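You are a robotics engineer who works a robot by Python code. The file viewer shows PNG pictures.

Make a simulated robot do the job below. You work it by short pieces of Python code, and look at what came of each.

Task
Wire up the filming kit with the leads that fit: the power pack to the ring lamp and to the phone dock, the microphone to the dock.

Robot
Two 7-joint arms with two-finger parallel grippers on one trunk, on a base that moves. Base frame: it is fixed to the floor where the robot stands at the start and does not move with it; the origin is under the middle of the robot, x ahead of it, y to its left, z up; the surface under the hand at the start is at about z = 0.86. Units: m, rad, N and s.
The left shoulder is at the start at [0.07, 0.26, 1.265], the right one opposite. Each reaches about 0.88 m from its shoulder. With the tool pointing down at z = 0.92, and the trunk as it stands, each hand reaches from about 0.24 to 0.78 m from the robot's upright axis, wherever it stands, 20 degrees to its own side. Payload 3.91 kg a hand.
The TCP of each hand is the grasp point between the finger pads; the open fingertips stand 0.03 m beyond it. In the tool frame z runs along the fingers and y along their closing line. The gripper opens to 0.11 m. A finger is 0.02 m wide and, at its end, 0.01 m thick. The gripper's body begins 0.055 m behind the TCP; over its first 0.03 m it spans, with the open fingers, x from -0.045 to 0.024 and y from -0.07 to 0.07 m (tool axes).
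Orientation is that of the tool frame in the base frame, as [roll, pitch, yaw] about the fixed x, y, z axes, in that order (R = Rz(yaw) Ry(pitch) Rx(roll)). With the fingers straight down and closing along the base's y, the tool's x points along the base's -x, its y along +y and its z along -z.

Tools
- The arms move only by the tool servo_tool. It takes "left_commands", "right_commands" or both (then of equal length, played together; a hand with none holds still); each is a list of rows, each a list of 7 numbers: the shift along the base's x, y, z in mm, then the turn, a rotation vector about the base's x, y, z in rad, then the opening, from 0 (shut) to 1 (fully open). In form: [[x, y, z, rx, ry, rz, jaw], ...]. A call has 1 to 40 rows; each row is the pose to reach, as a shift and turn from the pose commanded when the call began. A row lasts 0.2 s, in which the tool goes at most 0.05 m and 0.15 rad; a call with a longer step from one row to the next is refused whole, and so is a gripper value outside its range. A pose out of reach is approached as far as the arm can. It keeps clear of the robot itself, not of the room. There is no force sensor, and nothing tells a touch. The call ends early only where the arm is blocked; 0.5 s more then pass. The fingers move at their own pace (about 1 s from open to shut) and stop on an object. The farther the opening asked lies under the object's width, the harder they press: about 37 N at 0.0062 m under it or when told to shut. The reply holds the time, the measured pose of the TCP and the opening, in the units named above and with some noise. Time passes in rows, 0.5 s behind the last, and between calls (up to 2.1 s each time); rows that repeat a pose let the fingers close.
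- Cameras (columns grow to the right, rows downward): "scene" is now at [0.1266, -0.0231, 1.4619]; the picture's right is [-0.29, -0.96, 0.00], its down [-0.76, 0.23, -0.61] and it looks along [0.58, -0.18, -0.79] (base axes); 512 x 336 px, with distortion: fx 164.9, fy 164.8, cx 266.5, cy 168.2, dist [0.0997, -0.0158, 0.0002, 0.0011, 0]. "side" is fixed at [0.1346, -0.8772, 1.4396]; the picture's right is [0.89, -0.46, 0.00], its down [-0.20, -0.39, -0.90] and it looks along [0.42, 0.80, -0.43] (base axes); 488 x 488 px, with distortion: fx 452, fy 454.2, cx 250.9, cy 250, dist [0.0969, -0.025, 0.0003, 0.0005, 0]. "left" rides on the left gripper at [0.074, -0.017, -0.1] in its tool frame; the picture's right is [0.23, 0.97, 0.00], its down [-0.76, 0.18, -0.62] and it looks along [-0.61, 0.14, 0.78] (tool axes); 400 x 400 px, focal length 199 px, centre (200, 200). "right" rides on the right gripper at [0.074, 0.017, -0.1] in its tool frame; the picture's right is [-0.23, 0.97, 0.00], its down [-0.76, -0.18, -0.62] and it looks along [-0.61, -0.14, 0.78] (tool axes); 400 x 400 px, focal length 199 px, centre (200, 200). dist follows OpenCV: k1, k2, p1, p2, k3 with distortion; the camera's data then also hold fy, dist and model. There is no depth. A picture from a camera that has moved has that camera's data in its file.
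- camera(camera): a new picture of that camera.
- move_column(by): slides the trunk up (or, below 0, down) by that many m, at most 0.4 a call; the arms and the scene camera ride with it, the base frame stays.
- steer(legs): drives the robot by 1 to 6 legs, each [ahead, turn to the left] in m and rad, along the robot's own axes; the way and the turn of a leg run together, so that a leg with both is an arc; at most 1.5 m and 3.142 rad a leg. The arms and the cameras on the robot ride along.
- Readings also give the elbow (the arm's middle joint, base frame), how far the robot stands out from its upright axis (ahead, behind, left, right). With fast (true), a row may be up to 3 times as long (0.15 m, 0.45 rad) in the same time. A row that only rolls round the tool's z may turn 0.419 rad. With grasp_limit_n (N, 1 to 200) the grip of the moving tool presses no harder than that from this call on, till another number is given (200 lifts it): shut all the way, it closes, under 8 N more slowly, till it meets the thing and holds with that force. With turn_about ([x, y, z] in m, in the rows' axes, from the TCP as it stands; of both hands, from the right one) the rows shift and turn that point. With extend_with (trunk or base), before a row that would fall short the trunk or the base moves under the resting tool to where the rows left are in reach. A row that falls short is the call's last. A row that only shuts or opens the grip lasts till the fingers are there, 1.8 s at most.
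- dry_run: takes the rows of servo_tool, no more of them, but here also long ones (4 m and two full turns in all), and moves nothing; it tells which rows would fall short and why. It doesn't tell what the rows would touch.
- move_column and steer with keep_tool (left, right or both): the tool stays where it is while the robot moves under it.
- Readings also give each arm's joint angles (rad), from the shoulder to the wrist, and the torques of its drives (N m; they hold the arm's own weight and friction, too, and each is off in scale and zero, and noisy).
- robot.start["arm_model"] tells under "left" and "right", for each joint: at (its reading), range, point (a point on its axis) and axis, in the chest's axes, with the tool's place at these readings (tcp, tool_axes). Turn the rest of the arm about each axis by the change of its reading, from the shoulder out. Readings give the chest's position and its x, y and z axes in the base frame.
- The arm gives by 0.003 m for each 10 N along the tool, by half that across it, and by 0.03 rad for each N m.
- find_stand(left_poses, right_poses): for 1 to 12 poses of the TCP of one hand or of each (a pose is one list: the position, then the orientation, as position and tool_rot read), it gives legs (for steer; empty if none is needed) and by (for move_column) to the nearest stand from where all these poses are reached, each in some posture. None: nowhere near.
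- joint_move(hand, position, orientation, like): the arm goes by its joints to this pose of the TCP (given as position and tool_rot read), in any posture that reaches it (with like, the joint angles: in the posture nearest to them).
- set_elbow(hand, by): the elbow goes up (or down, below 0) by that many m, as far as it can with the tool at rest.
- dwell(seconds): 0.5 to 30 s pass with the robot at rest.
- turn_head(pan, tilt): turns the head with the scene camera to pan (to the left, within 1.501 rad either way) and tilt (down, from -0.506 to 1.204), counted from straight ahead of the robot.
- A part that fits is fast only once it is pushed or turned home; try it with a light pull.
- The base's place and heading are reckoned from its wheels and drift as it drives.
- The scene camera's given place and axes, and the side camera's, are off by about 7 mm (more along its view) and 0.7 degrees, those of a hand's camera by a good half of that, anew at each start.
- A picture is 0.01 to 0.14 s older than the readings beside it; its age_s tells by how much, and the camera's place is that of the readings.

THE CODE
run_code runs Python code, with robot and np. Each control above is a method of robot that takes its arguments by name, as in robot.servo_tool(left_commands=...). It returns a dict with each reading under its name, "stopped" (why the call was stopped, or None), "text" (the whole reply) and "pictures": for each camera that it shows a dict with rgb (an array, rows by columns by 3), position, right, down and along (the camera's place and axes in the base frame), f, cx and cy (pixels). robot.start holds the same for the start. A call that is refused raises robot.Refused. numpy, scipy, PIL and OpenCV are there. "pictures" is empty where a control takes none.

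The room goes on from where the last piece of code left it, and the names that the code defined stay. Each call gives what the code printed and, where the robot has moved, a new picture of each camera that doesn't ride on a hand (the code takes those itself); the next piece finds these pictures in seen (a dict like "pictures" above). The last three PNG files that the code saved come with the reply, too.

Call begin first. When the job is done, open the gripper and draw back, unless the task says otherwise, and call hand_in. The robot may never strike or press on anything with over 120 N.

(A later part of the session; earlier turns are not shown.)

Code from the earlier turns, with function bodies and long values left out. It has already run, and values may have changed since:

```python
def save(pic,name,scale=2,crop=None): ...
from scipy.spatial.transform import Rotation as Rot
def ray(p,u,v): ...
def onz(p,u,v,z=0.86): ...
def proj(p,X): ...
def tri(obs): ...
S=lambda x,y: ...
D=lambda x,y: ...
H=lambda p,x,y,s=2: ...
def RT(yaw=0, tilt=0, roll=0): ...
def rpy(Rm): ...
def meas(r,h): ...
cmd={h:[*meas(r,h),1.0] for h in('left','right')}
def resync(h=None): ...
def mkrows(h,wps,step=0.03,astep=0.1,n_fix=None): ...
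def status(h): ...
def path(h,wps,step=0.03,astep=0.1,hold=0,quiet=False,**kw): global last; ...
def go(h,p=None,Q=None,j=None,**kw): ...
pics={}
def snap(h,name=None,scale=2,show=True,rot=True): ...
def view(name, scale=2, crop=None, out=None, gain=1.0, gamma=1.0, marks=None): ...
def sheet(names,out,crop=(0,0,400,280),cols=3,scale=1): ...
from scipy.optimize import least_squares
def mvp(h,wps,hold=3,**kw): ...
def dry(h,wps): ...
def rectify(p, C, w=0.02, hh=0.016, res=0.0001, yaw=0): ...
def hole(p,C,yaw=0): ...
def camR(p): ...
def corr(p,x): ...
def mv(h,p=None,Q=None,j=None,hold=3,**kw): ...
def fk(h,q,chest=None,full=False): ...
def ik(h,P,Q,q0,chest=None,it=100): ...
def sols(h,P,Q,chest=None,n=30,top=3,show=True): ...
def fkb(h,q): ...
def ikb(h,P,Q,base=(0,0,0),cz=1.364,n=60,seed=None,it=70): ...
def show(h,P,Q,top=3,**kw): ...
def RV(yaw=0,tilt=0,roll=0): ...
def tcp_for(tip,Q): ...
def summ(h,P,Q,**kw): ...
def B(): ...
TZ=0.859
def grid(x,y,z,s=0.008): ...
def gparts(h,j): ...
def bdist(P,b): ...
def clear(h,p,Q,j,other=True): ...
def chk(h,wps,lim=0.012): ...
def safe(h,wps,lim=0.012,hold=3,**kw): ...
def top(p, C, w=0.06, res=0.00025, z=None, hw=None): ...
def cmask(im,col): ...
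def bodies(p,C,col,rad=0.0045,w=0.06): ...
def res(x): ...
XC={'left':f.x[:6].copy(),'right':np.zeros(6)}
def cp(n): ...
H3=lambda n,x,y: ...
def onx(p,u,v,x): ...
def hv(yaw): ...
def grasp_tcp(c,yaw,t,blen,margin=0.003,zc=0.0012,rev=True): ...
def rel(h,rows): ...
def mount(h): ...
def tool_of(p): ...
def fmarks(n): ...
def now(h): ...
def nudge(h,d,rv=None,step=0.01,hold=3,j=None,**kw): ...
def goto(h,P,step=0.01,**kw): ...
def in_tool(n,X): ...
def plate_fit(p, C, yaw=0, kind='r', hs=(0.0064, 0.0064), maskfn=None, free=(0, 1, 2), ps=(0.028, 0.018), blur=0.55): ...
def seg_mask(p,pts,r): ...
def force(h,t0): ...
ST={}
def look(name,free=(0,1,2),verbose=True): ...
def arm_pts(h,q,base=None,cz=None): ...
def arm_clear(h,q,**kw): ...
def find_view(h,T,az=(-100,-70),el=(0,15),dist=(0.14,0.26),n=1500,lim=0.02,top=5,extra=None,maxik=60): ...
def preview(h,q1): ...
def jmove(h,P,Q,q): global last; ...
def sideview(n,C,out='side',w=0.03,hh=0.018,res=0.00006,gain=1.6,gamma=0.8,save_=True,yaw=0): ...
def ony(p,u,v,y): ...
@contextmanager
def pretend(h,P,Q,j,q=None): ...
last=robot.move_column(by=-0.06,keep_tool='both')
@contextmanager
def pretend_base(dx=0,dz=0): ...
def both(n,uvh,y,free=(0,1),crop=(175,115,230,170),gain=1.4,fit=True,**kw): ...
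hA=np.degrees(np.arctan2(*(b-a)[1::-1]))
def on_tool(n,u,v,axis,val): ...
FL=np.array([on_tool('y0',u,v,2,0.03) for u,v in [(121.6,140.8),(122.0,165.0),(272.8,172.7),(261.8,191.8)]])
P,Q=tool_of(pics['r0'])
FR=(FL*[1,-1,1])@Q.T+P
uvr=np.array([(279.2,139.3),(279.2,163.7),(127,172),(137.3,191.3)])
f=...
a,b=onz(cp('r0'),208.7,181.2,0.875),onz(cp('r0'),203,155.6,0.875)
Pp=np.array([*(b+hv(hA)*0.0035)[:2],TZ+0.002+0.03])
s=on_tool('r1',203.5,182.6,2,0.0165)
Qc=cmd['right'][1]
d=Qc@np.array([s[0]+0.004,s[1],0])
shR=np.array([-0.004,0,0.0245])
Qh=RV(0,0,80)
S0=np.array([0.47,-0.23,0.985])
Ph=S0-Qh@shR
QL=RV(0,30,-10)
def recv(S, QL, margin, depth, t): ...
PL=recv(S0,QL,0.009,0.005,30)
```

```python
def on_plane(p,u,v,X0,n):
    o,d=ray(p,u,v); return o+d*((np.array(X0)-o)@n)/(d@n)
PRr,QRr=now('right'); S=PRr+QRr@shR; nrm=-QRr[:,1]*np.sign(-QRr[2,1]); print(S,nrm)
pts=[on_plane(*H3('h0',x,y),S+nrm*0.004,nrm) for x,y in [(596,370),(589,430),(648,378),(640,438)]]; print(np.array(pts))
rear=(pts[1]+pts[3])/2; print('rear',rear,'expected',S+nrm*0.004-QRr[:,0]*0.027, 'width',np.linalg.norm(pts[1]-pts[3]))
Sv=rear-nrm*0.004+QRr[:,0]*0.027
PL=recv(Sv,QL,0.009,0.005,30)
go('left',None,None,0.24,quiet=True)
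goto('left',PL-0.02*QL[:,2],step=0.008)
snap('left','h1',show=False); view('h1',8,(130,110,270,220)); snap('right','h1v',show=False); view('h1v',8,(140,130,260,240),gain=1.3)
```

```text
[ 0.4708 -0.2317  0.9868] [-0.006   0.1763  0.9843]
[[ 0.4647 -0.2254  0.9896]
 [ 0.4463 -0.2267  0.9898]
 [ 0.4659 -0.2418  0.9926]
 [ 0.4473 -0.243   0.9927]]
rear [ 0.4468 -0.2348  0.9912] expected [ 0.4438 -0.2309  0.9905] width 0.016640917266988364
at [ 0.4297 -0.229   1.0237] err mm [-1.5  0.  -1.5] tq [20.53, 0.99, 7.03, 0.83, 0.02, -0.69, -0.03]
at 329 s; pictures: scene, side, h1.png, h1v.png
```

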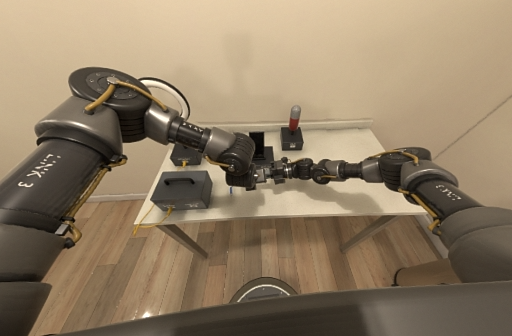

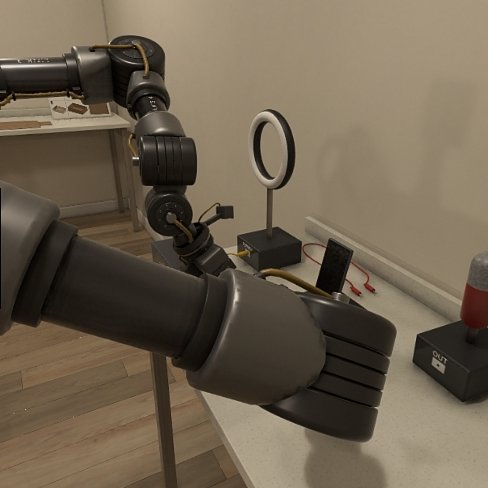

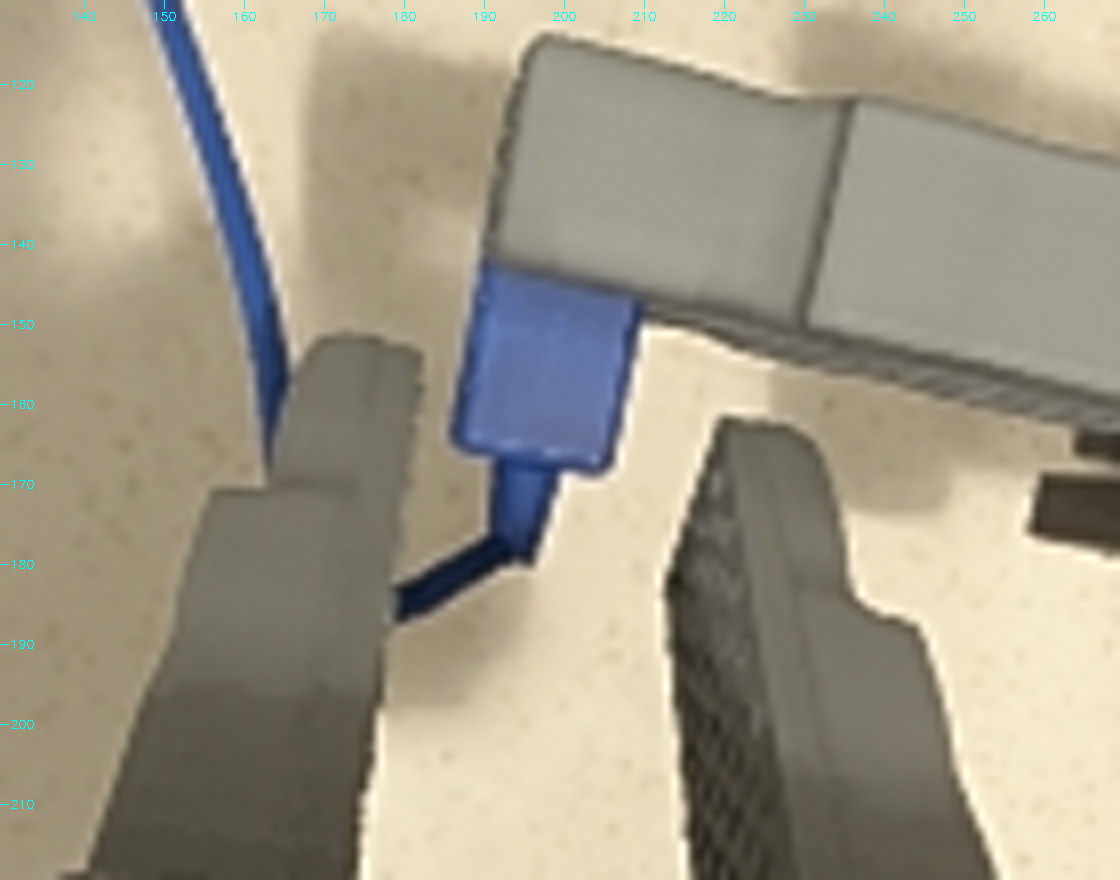

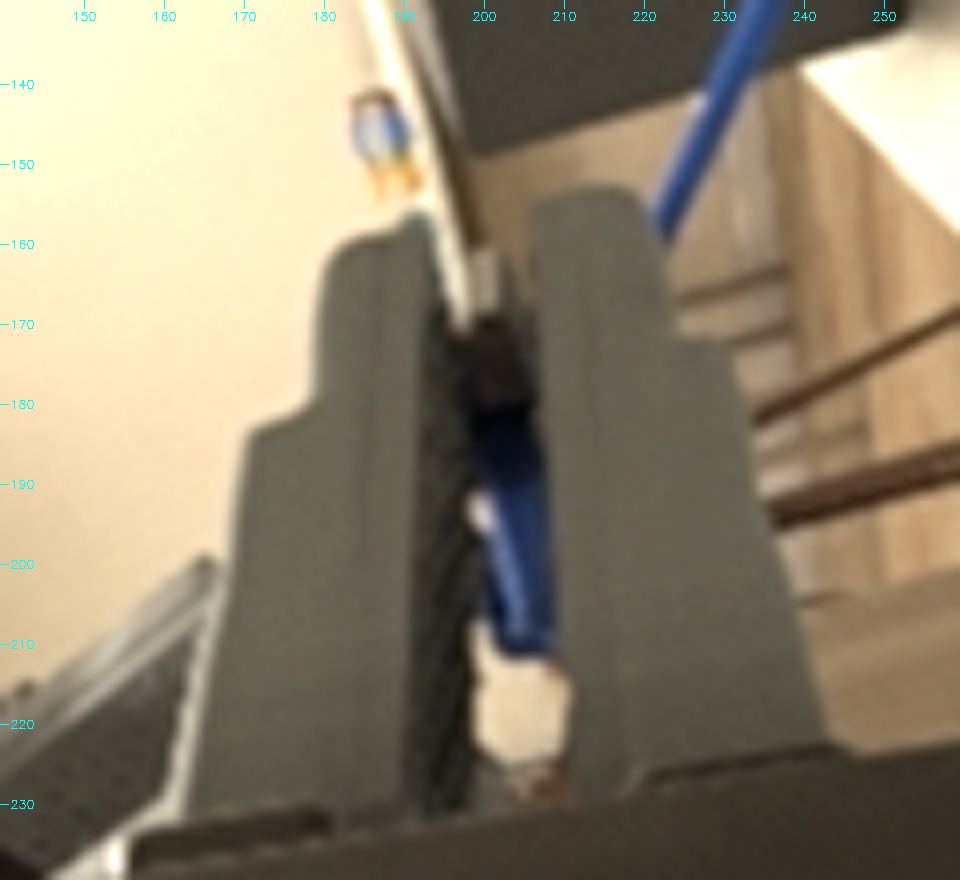

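```python
p=cp('h1'); pts=[on_plane(p,u,v,S+nrm*0.004,nrm) for u,v in [(189.7,142),(185.6,164.8),(209.8,147.4),(205.7,168.8)]]; print(np.array(pts),np.linalg.norm(pts[1]-pts[3]))
print('finger edge',on_plane(p,225,152.5,S+nrm*0.004,nrm))
print(tri([(p,195.6,166.8),H3('h0',614.5,434)]))
front=(pts[0]+pts[2])/2; rear=(pts[1]+pts[3])/2; print('yaw',np.degrees(np.arctan2(*(front-rear)[1::-1])),'free length',np.linalg.norm(front-rear))
Sv=(front+rear)/2-nrm*0.004+QRr[:,0]*(np.linalg.norm(front-rear)/2+0.0065)
PL=recv(Sv,QL,0.0105,0.005,30); d=PL-tool_of(pics['h1'])[0]; print(d)
nudge('left',d-0.004*QL[:,2],step=0.004)
snap('left','h2',show=False); view('h2',8,(130,110,270,220)); snap('right','h2v',show=False); view('h2v',8,(140,130,260,240),gain=1.3)
```

```text
[[ 0.4635 -0.2247  0.9895]
 [ 0.4456 -0.2248  0.9894]
 [ 0.4627 -0.2408  0.9924]
 [ 0.4456 -0.241   0.9923]] 0.016415632569943307
finger edge [ 0.4613 -0.2535  0.9947]
(array([ 0.4451, -0.2303,  1.0033]), [array([1.1, 0.4]), array([-0.9, -0.4])])
yaw 0.35057123631419346 free length 0.01746747957498839
[ 0.0058 -0.001  -0.0159]
at 330 s; pictures: scene, side, h2.png, h2v.png
```

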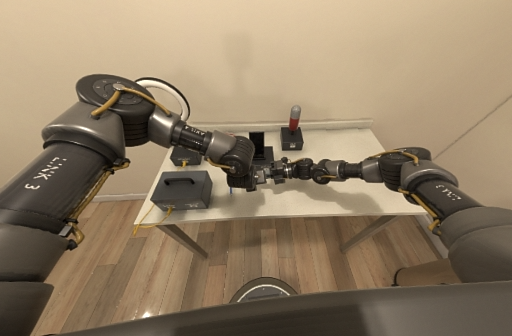

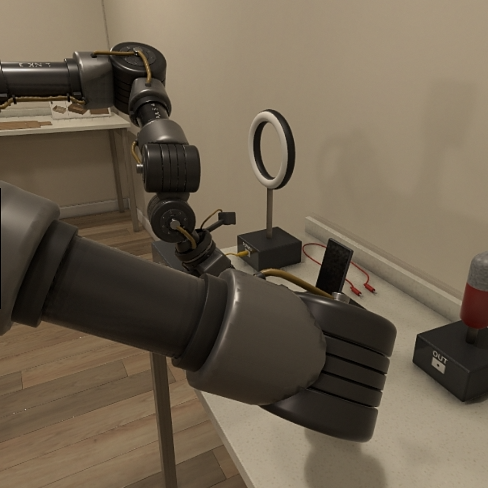

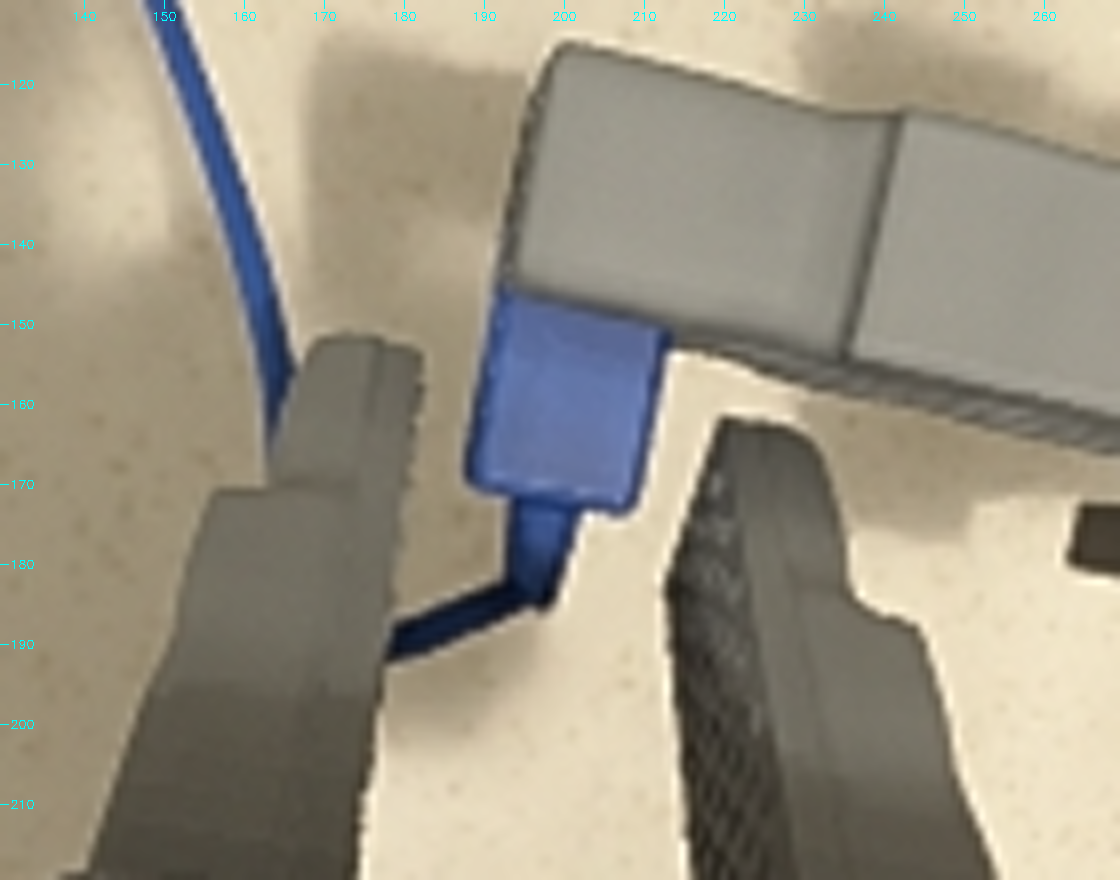

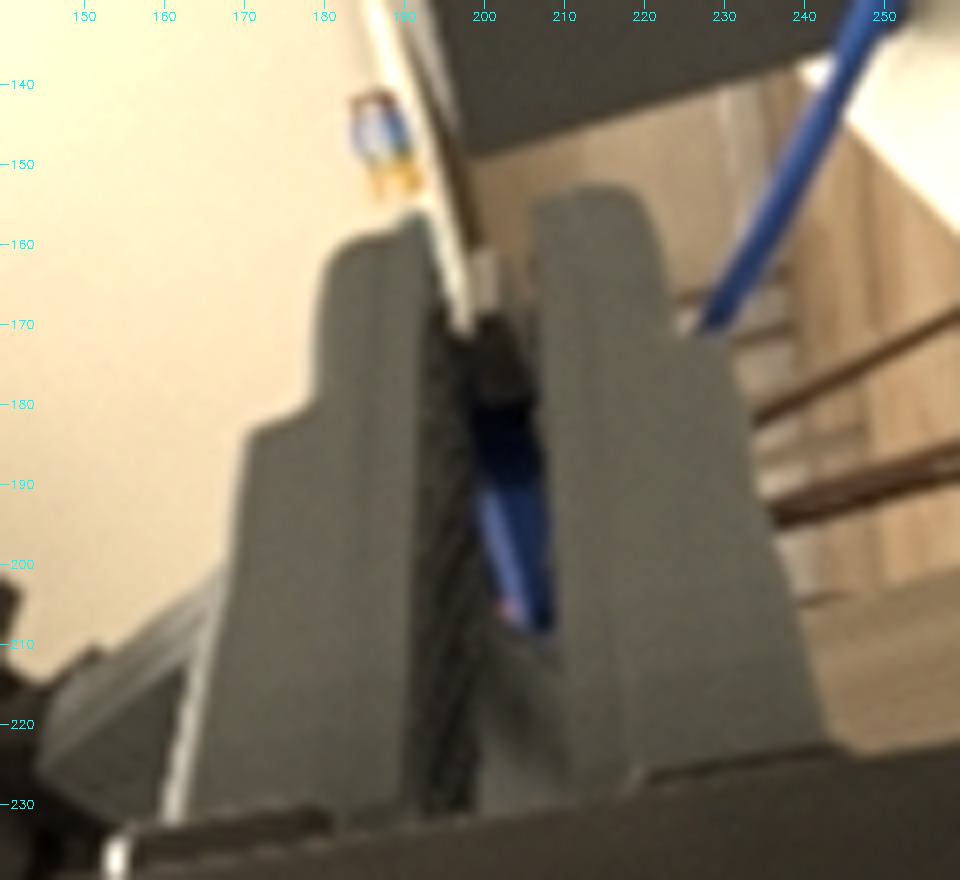

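```python
t0=np.array(last['left_joint torques'])
nudge('left',np.array([0.0015,0,0])-0.004*nrm,step=0.002); print(force('left',t0))
snap('left','h3',show=False); snap('right','h3v',show=False)
go('left',None,None,0.0,hold=5,grasp_limit_n=200); print(force('left',t0))
snap('left','h4',show=False); snap('right','h4v',show=False)
sheet(['h3','h4'],'sh',crop=(160,125,250,205),scale=7,cols=2); sheet(['h3v','h4v'],'sh2',crop=(160,150,250,235),scale=7,cols=2)
```

```text
[0.1203 0.1528 0.1936]
left p=[ 0.4372 -0.2294  1.0089] err_mm=[0.8 0.7 0.2] rot_err=[ 0.002 -0.002 -0.001] gap=0.0158 q=[1.614, 0.035, -2.075, 1.848, -1.004, -0.639, 0.199] elbow=[0.3607, 0.0053, 1.3602]
[ 0.0391  1.2762 -0.6874]
at 333 s; pictures: scene, side, sh.png, sh2.png
```

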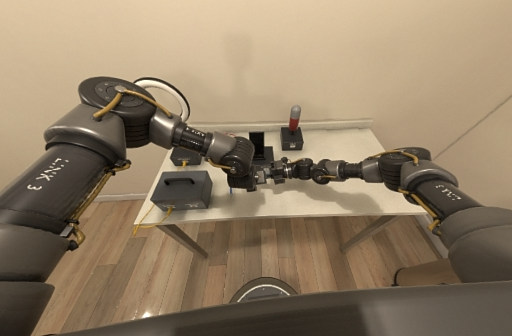

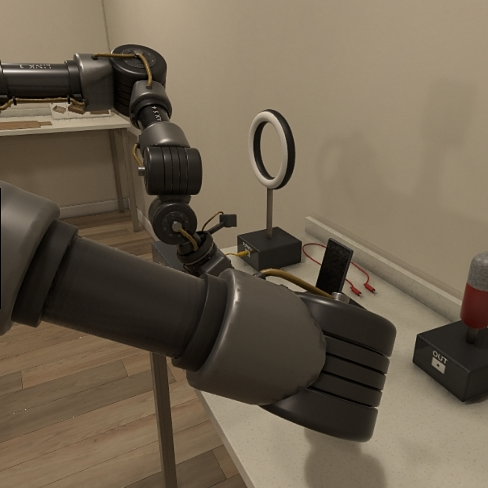

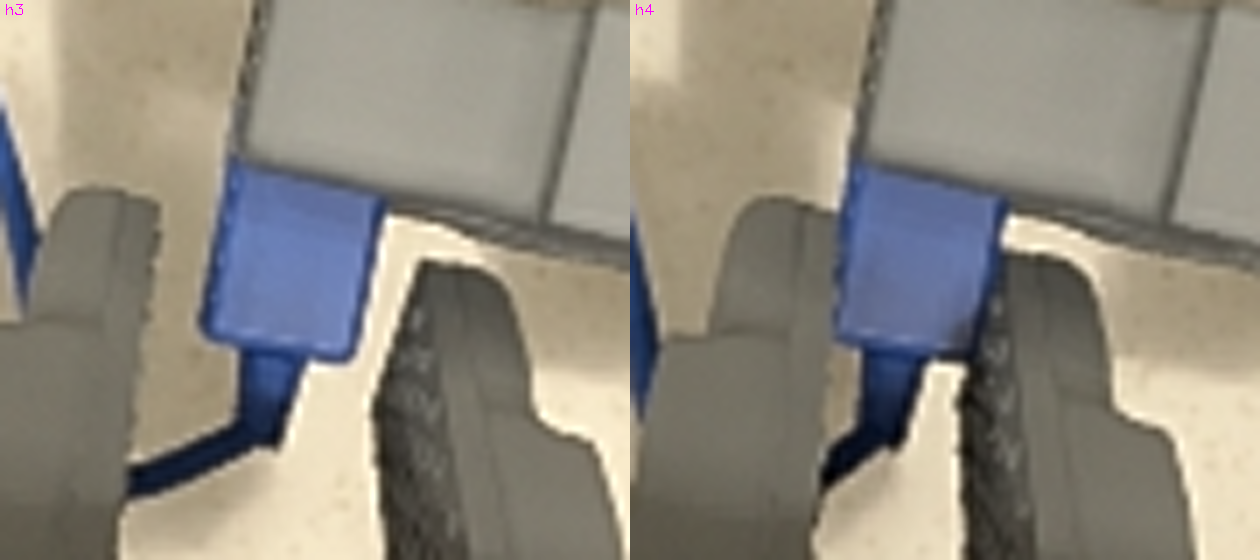

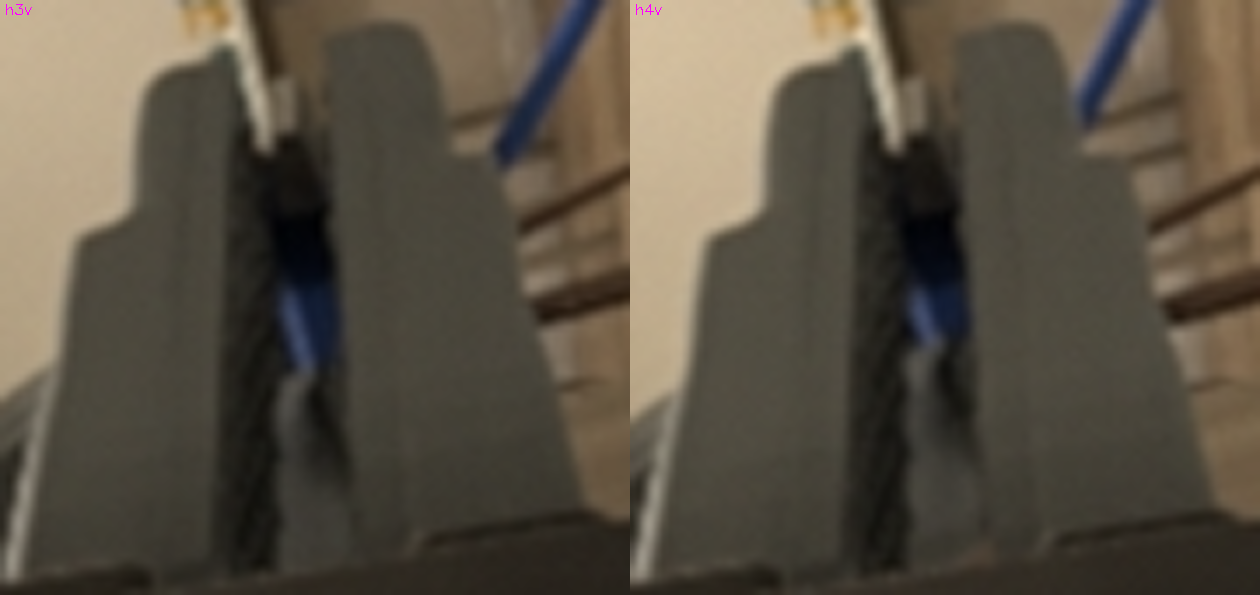

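```python
go('right',None,None,0.22,hold=2,quiet=True,grasp_limit_n=200)
nudge('right',np.array([0.008,0,0])-0.025*Qh[:,2],step=0.005,hold=0)
nudge('right',np.array([-0.03,0,0])-0.015*Qh[:,2],step=0.008,j=0.8)
snap('left','h5',show=False); view('h5',10,(160,110,250,205)); snap('right','h5v',show=False); view('h5v',6,(130,90,290,240),gain=1.3); print(last['left_finger_gap'])
```

```text
0.0158
at 338 s; pictures: scene, side, h5.png, h5v.png
```

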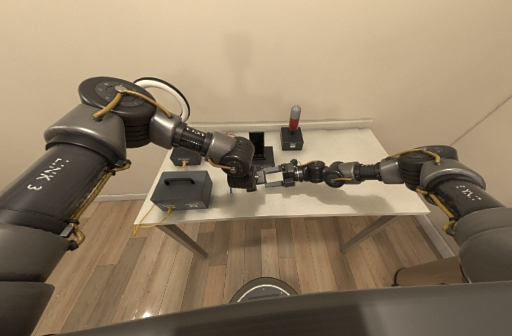

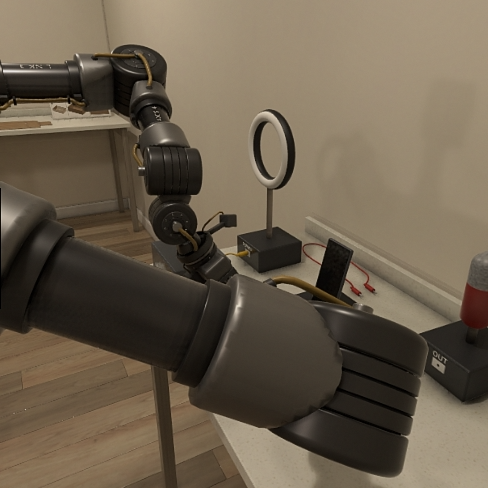

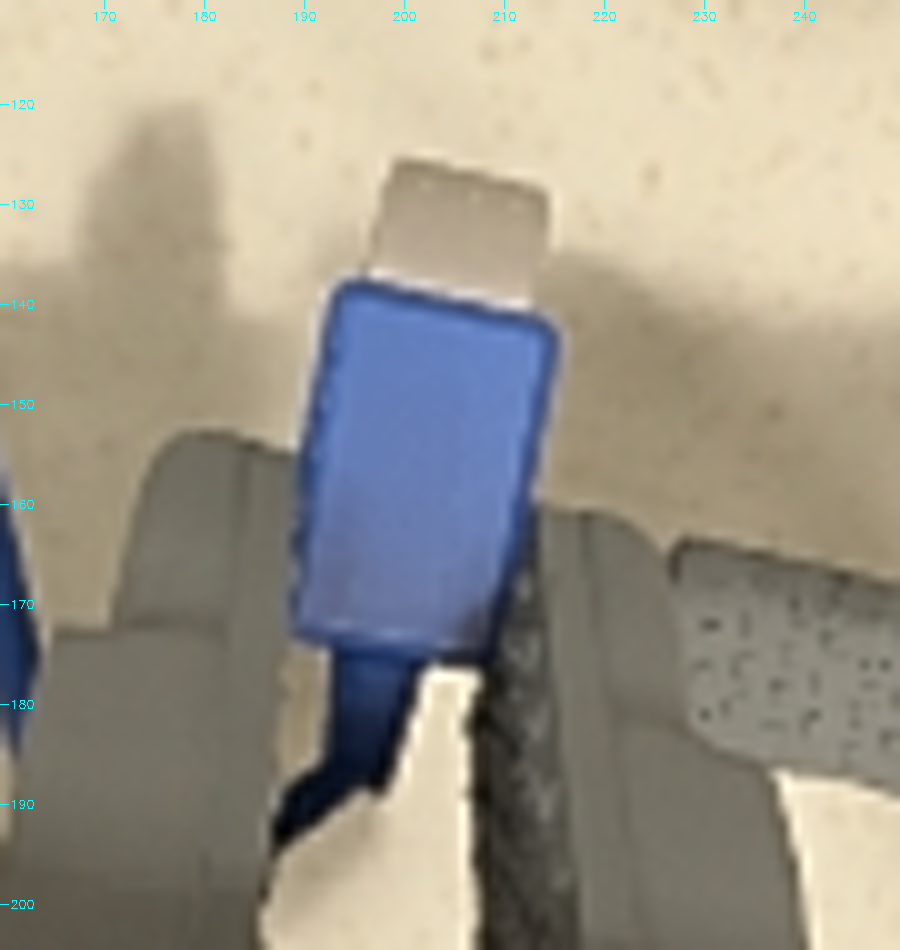

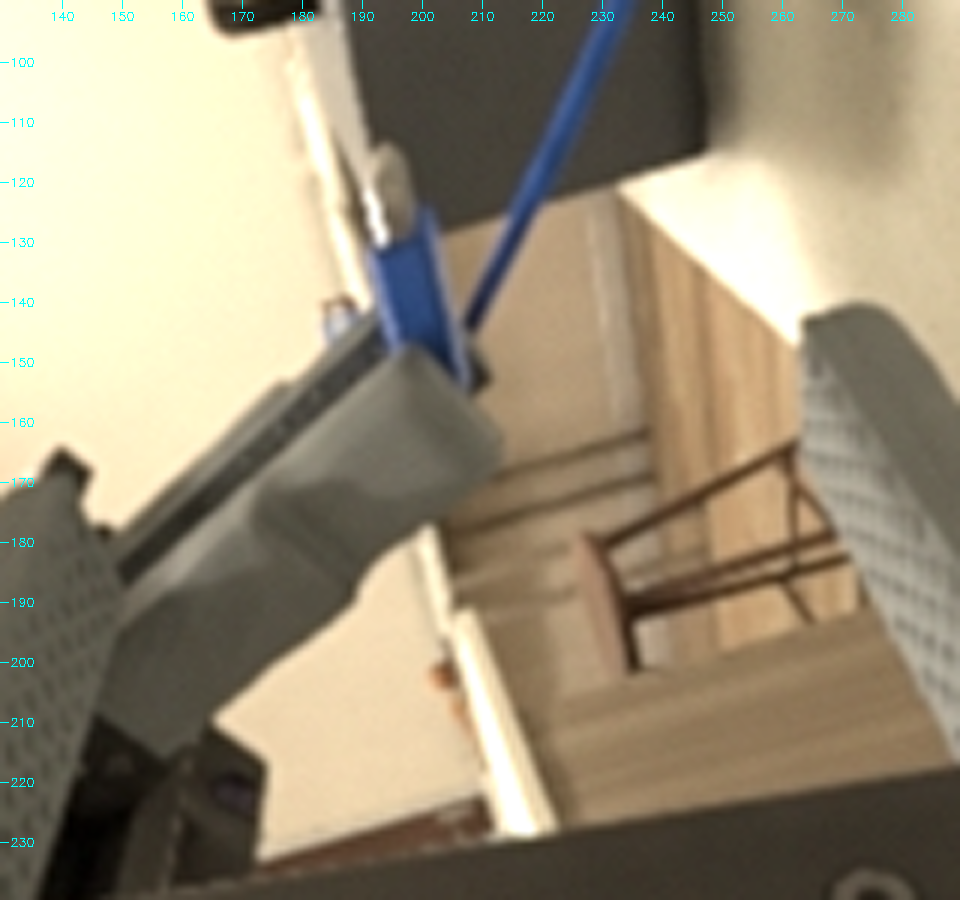

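```python
X,r_=tri([(cp('h5'),206.8,126.9),(cp('h5v'),194,115.5)]); print(X,r_,in_tool('h5',X)); 
tipT=in_tool('h5',on_plane(cp('h5'),206.8,126.9,S,nrm)); print(tipT)
tipT=in_tool('h5',on_plane(cp('h5'),206.8,126.9,X,nrm)); print(tipT)
safe('right',[(cmd['right'][0]+[0,-0.08,0.02],None,0.0),([0.45,-0.45,1.05],Qh)],lim=0.004,hold=0)
Q30=RV(-0.7,30); pre=np.array([0.395-0.035,0.033,0.898])-Q30@tipT
w=[([0.43,-0.18,1.10],Q30),([0.40,-0.06,1.10],Q30),([0.32,-0.05,1.0],Q30),([0.29,0.0,0.95],Q30),([0.29,0.033,0.935],Q30)]
safe('left',w,step=0.02); snap('left','i0',show=False); view('i0',3,(0,0,400,270)); snap('scene','s',show=False); view('s',5,(120,120,300,260))
```

```text
[ 0.4807 -0.2324  0.9865] [array([-0. , -0.6]), array([0.2, 0.5])] [ 0.0289 -0.0004  0.0407]
[ 0.0287 -0.0004  0.0401]
[ 0.0286 -0.0003  0.0405]
clear mm: [(26.8, 'fing/otherhand'), (56.8, 'body/otherhand'), (81.8, 'body/table')]
dry: every row is in reach
right p=[ 0.4507 -0.4536  1.0512] err_mm=[ 0.7 -3.6  1.2] rot_err=[-0.004 -0.003  0.001] gap=0.0 q=[1.285, 0.901, -2.051, 1.522, 0.258, 0.853, -0.445] elbow=[0.249, -0.7835, 1.275]
clear mm: [(52.4, 'fing/pack'), (65.9, 'fing/table'), (97.8, 'fing/handle')]
dry: every row is in reach
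left p=[0.2902 0.0303 0.9357] err_mm=[ 0.2 -2.7  0.7] rot_err=[ 0.004 -0.005  0.002] gap=0.0158 q=[1.236, 0.803, -2.082, 2.328, -0.906, -1.187, -0.37] elbow=[0.2404, 0.2696, 1.2539]
at 346 s; pictures: scene, side, i0.png, s.png
```

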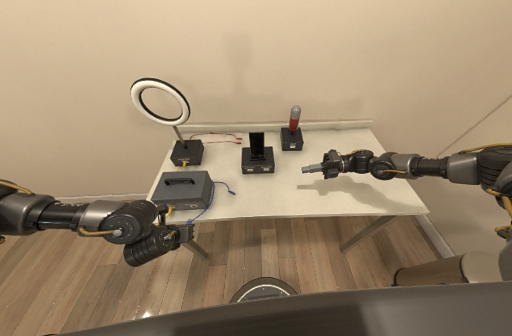

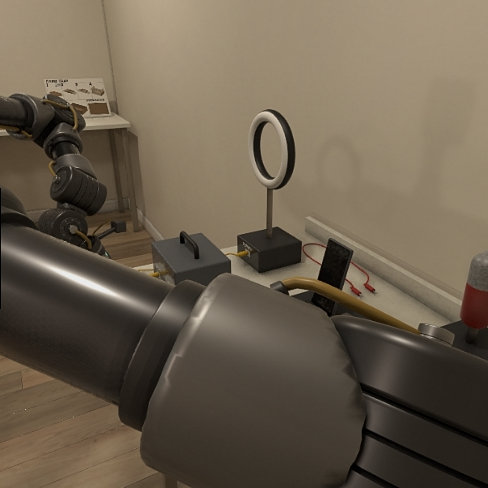

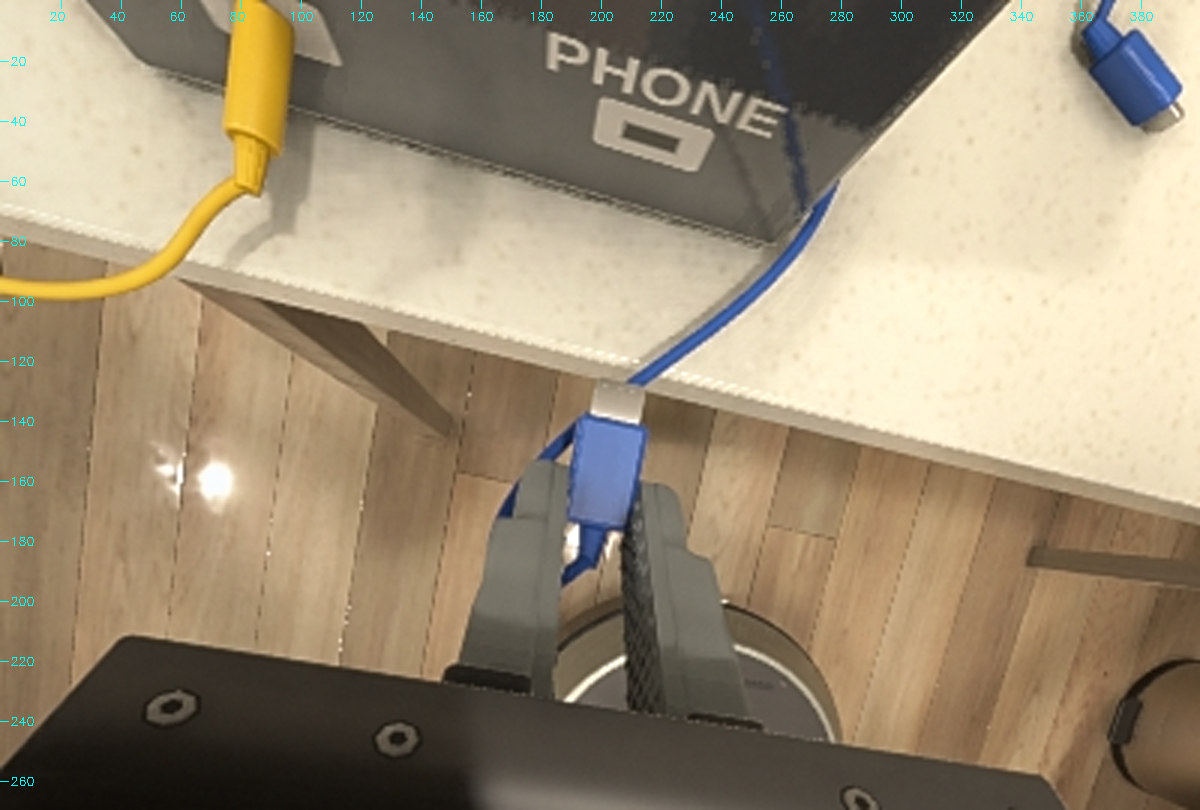

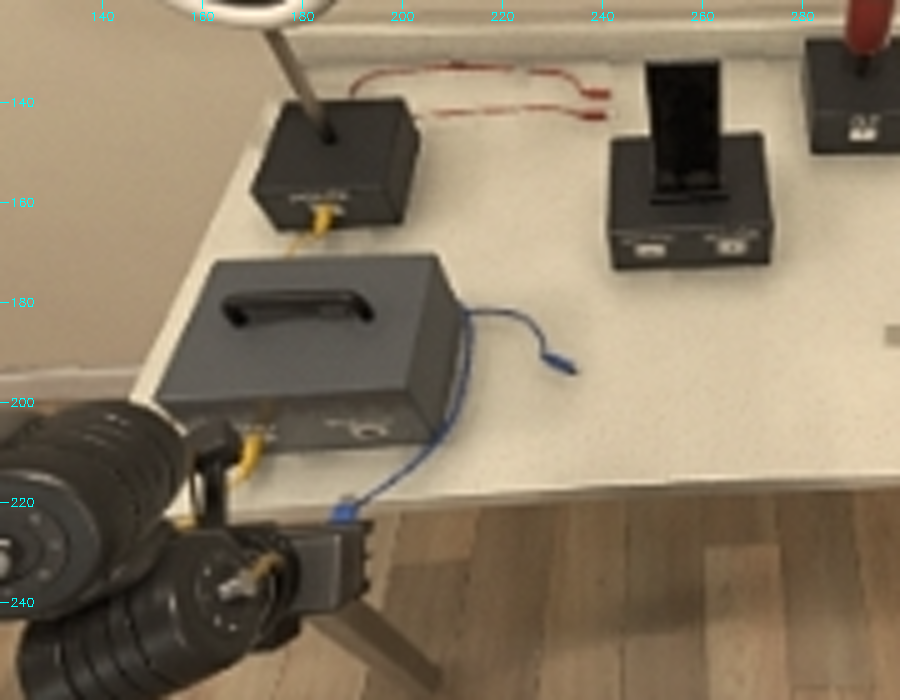

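```python
C=onz(*H3('i0',654,137),0.899); C2,e=plate_fit(cp('i0'),C,kind='s',hs=(0.0133,0.0055),free=(0,1),yaw=-0.012); print(C,C2,e)
a1,a2=onz(*H3('i0',330,116),TZ),onz(*H3('i0',760,243),TZ); print('face yaw',np.degrees(np.arctan2(a2[0]-a1[0],a1[1]-a2[1])))
P,Q=tool_of(pics['i0']); tip=P+Q@tipT; print('tip',tip)
e1,e2=onz(cp('h5'),194.2,137.4,S[2]),onz(cp('h5'),189.2,173,S[2]); 
nudge('left',[C2[0]-0.015-tip[0],C2[1]-tip[1],0.898-tip[2]],step=0.006)
ST.update(h='left',tip=tipT,ax=RV(0,30).T@[1,0,0],r=0.006,len=0.009,C=C2,kind='s',hs=(0.0133,0.0055),yaw=-0.012,t0=np.array(last['left_joint torques']))
look('i1',free=(0,1)); view('i1',8,(150,80,270,200))
lead=np.vstack([np.linspace(a,b,12) for a,b in [([0.33,0.035,0.9],[0.31,0.06,0.87]),([0.31,0.06,0.87],[0.35,0.03,0.86]),([0.35,0.03,0.86],[0.41,-0.03,0.862])]])
V=find_view('right',C2,az=(-115,-100),el=(-2,8),extra=lead,n=8000,lim=0.018)
```

```text
[0.3976 0.0314 0.899 ] [0.3974 0.0324 0.899 ] 11.229904231605968
face yaw -1.576916235315152
tip [0.3344 0.0301 0.9147]
i1 hole [0.3971 0.0398 0.899 ] rms 27.8 tip [0.3811 0.0334 0.8974] hole-tip mm [15.95  6.39  1.58] cmd [0.338  0.0352 0.9183] F [0. 0. 0.]
43 candidates
0 px/mm 1.37 clear 0.023 [-114.59   -1.61    0.21  205.9    46.29] P [ 0.287 -0.032  0.883] z [0.43 0.9  0.05] x [ 0.81 -0.41  0.41] m 0.36 [ 0.2 -0.  -1.3  1.1  0.2  0.3 -1.7] elbow [ 0.09 -0.47  1.  ] 0.08 table
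1 px/mm 1.37 clear 0.025 [-114.75   -0.52    0.21  124.29   59.22] P [ 0.296 -0.043  0.85 ] z [ 0.52  0.81 -0.26] x [ 0.81 -0.36  0.47] m 0.40 [ 0.4 -0.  -1.7  1.2  0.5 -0.2 -1.5] elbow [ 0.14 -0.48  1.01] 0.093 table
2 px/mm 1.36 clear 0.019 [-114.68    6.42    0.2   166.32   59.95] P [ 0.405 -0.069  0.961] z [ 0.3   0.95 -0.03] x [-0.65  0.18 -0.74] m 0.53 [ 0.7  0.1 -1.6  1.3  0.2  0.2  1.5] elbow [ 0.25 -0.52  1.07] 0.043 table
3 px/mm 1.34 clear 0.037 [-114.96    6.34    0.22  268.65   46.57] P [ 0.386 -0.089  0.98 ] z [ 0.63  0.76 -0.18] x [-0.07 -0.17 -0.98] m 0.54 [ 0.6  0.1 -1.6  1.6  0.5 -0.4  0.5] elbow [ 0.21 -0.53  1.04] 0.111 table
4 px/mm 1.27 clear 0.034 [-114.78    4.29    0.23  290.19   66.78] P [ 0.388 -0.098  0.97 ] z [ 0.69  0.7  -0.2 ] x [-0.05 -0.23 -0.97] m 0.53 [ 0.6  0.1 -1.6  1.6  0.7 -0.5  0.4] elbow [ 0.21 -0.52  1.04] 0.111 table
at 348 s; pictures: scene, side, i1.png
```

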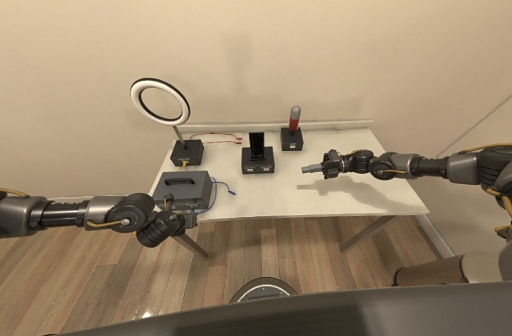

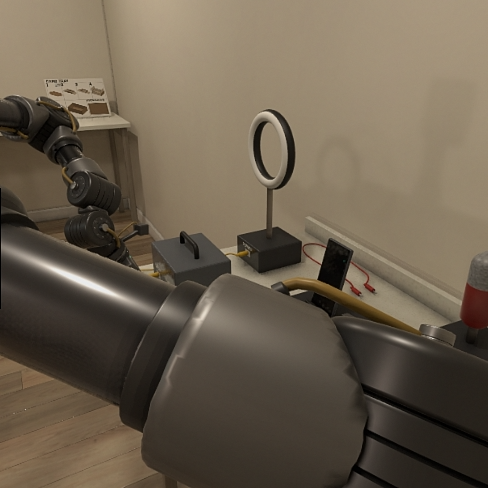

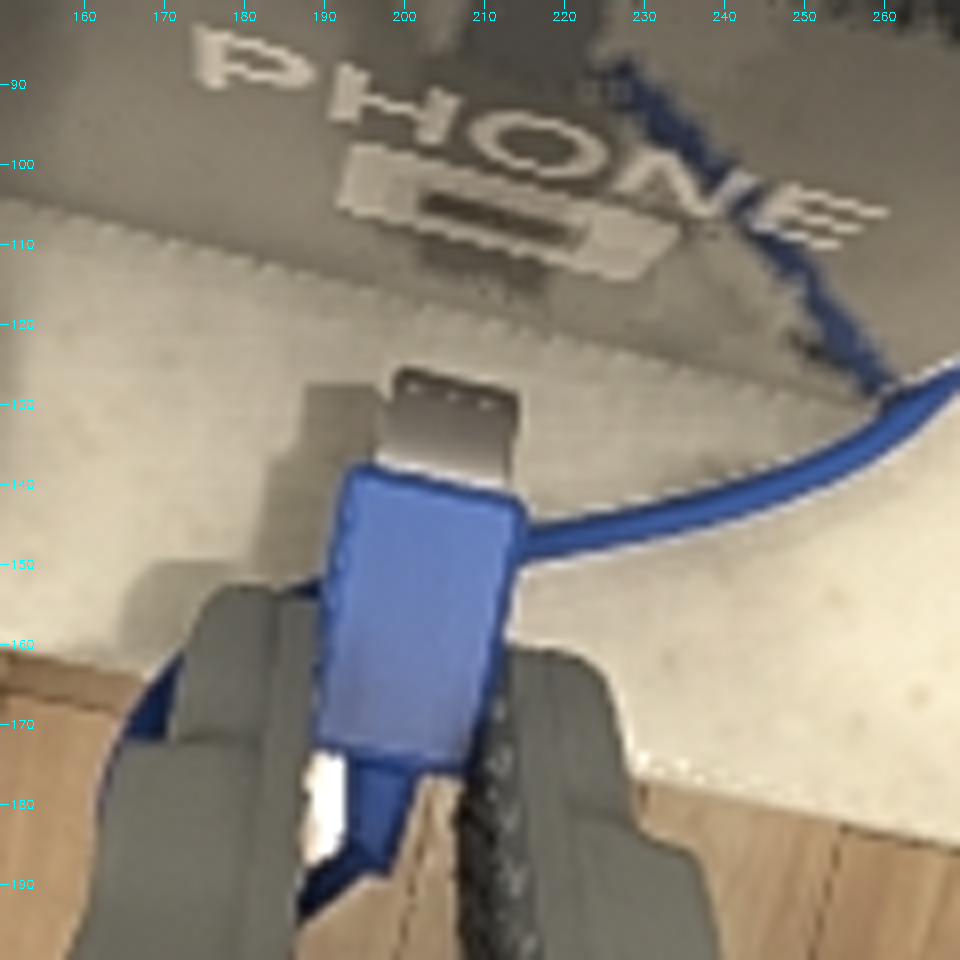

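```python
def hole_by_eye(n,u,v):
    P,Q=tool_of(pics[n]); tip=P+Q@ST['tip']; X=onz(cp(n),u,v,tip[2]); print(n,'hole-tip mm',((X-tip)*1000).round(2),'hole',X); return X-tip
hole_by_eye('i1',212,106.6)
p=cp('i1'); z=0.8974
for nm,(a,b) in dict(plateTop=((193.5,97),(235,107.2)),shoulder=((193,136.8),(215,141.8)),side=((189.3,172),(192.3,139)),side2=((208,175),(215.6,143))).items():
    A_,B_=onz(p,*a,z),onz(p,*b,z); print(nm,np.degrees(np.arctan2(*(B_-A_)[1::-1])))
Pv,Qv,qv=V[3]
safe('right',[([0.42,-0.33,1.06],Qv),(Pv+[0,-0.04,0.04],Qv),(Pv,Qv)],lim=0.025,step=0.02); print(arm_clear('right',last['right_joint angles']))
snap('right','v0',show=False); uv=proj(cp('v0'),C2)[0]; print(uv); view('v0',9,(uv[0]-45,0,uv[0]+75,uv[1]+50),out='v0z',gain=1.3,gamma=0.8)
```

```text
i1 hole-tip mm [14.34 -1.08  0.  ] hole [0.3955 0.0324 0.8974]
plateTop -90.38293198747947
shoulder -90.91569952478629
side 4.746912027488765
side2 -2.8061178340515593
clear mm: [(37.4, 'cam/table'), (42.4, 'fing/pack'), (44.9, 'body/otherhand')]
dry: every row is in reach
right p=[ 0.386  -0.0914  0.9815] err_mm=[-0.2 -1.9  1.9] rot_err=[-0.006  0.004  0.002] gap=0.0 q=[0.681, 0.147, -1.716, 1.621, 0.611, -0.497, 0.588] elbow=[0.2362, -0.5286, 1.0637]
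(np.float64(0.11361567223175739), 'table')
[268.586   39.8857]
at 355 s; pictures: scene, side, v0z.png
```

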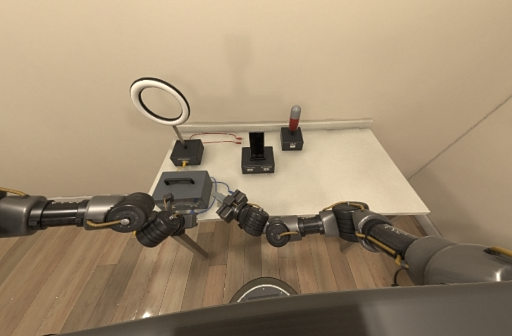

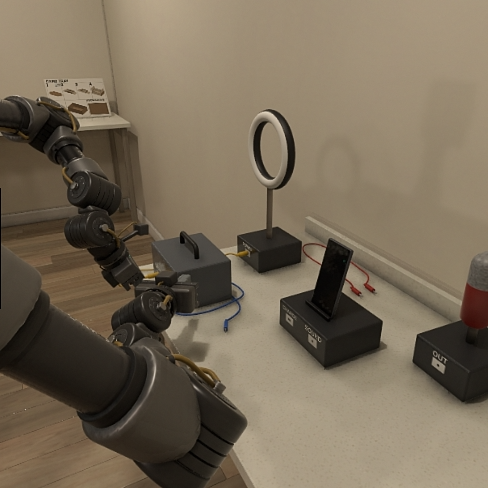

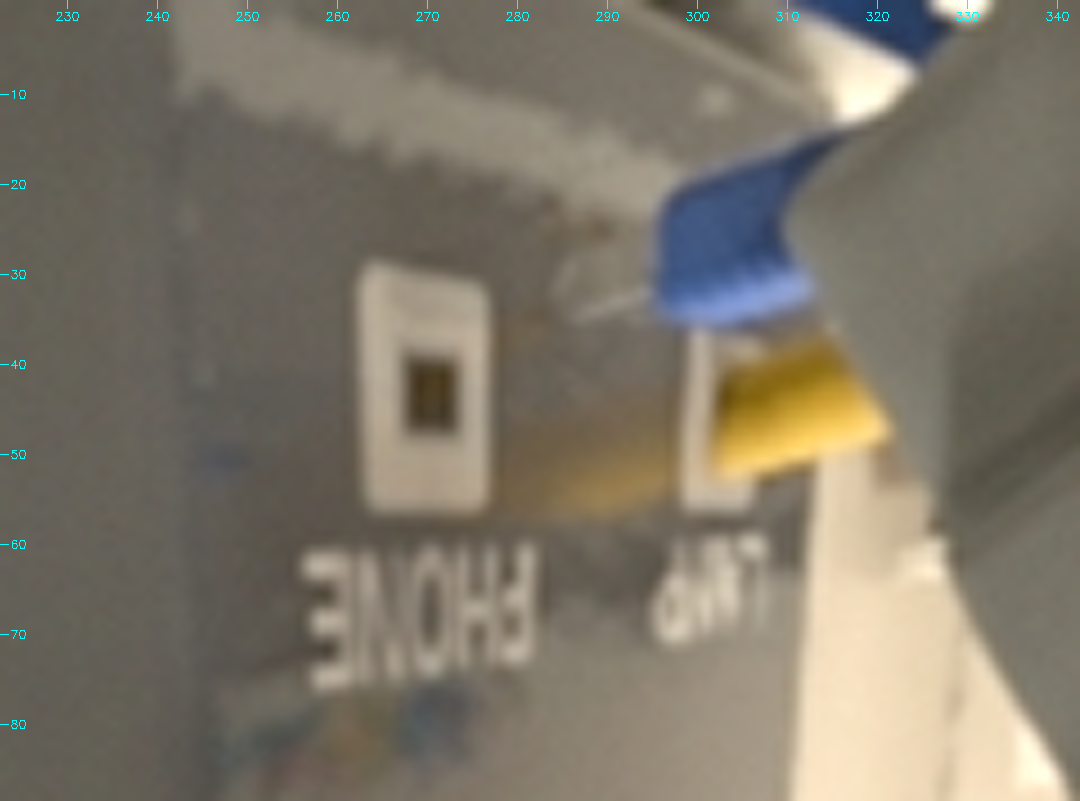

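```python
nudge('left',[0.009,-0.001,0],step=0.003); both('i2',(270.4,43.3),0.0324,fit=False,crop=(182,100,237,155))
_=sideview('i2v',ony(cp('i2v'),270.4,43.3,0.0324),w=0.04,res=0.00008,gain=1.4)
```

```text
i2 tip [0.3878 0.0347 0.8967] cmd [0.347  0.0342 0.9183] F [ 0.4 -0.5  0.4]
at 357 s; pictures: scene, side, i2.png, side.png
```

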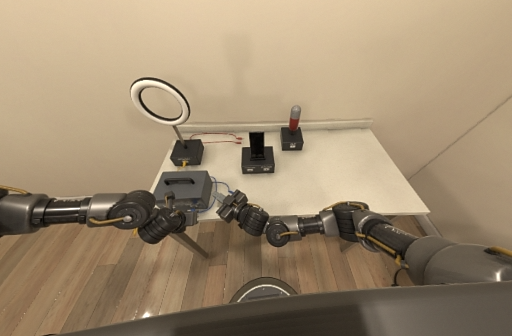

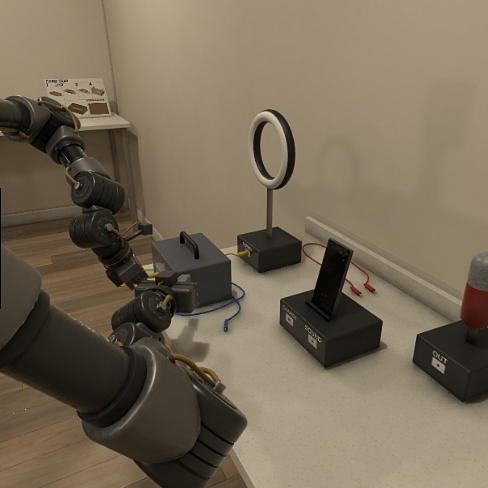

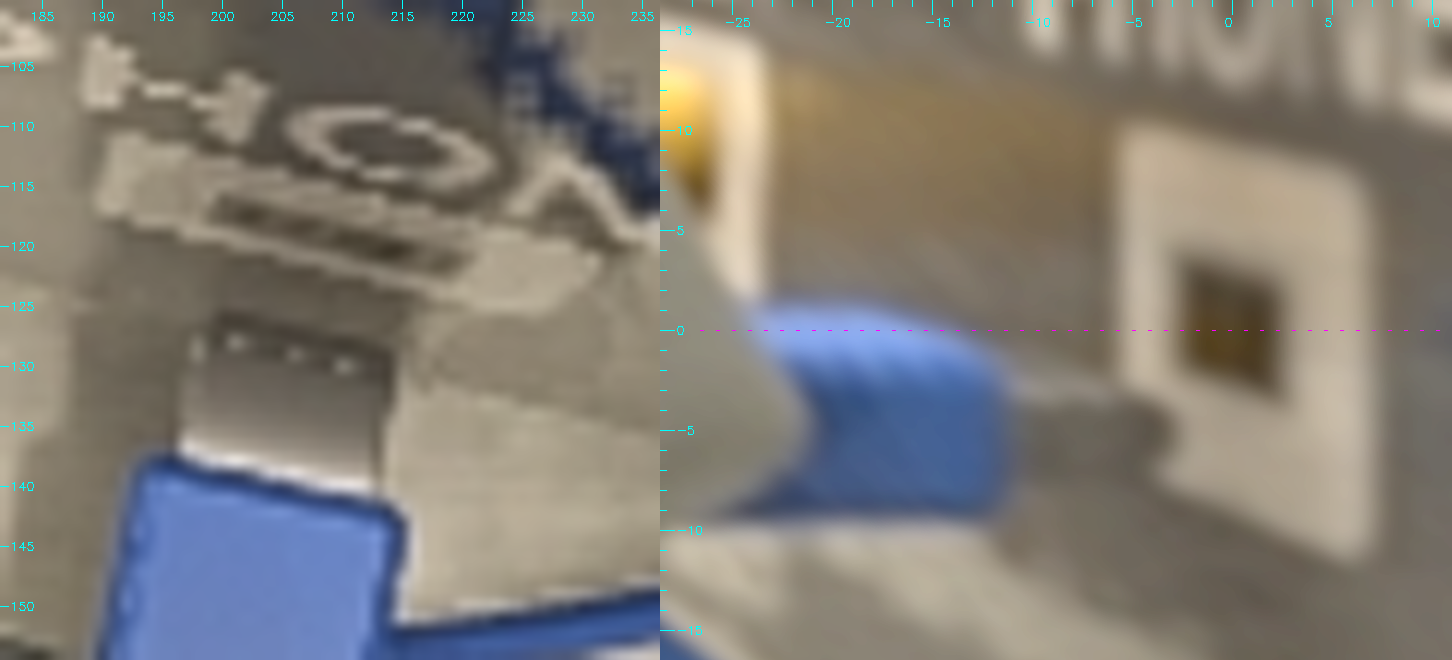

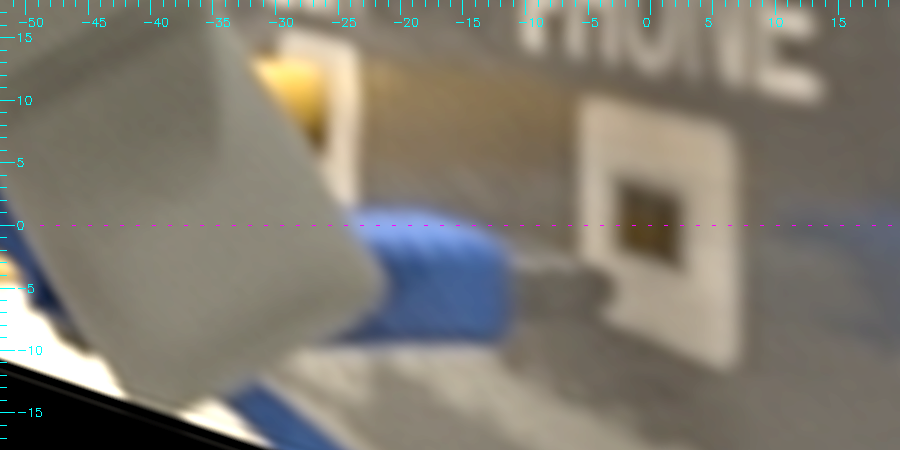

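```python
def nudge_tip(d,rv=(0,0,0),step=0.002,**kw):
    h=ST['h']; r=cmd[h][1]@ST['tip']; nudge(h,np.array(d)+r-Rot.from_rotvec(rv).apply(r),rv=rv,step=step,**kw)
nudge_tip([0.002,-0.0007,0.004],rv=(0,0.018,-0.005)); both('i3',(270.4,43.3),0.0324,fit=False,crop=(182,105,237,160))
```

```text
i3 tip [0.3929 0.0317 0.8992] cmd [0.3493 0.0338 0.9231] F [ 2.8 -1.  -2.1]
at 358 s; pictures: scene, side, i3.png
```

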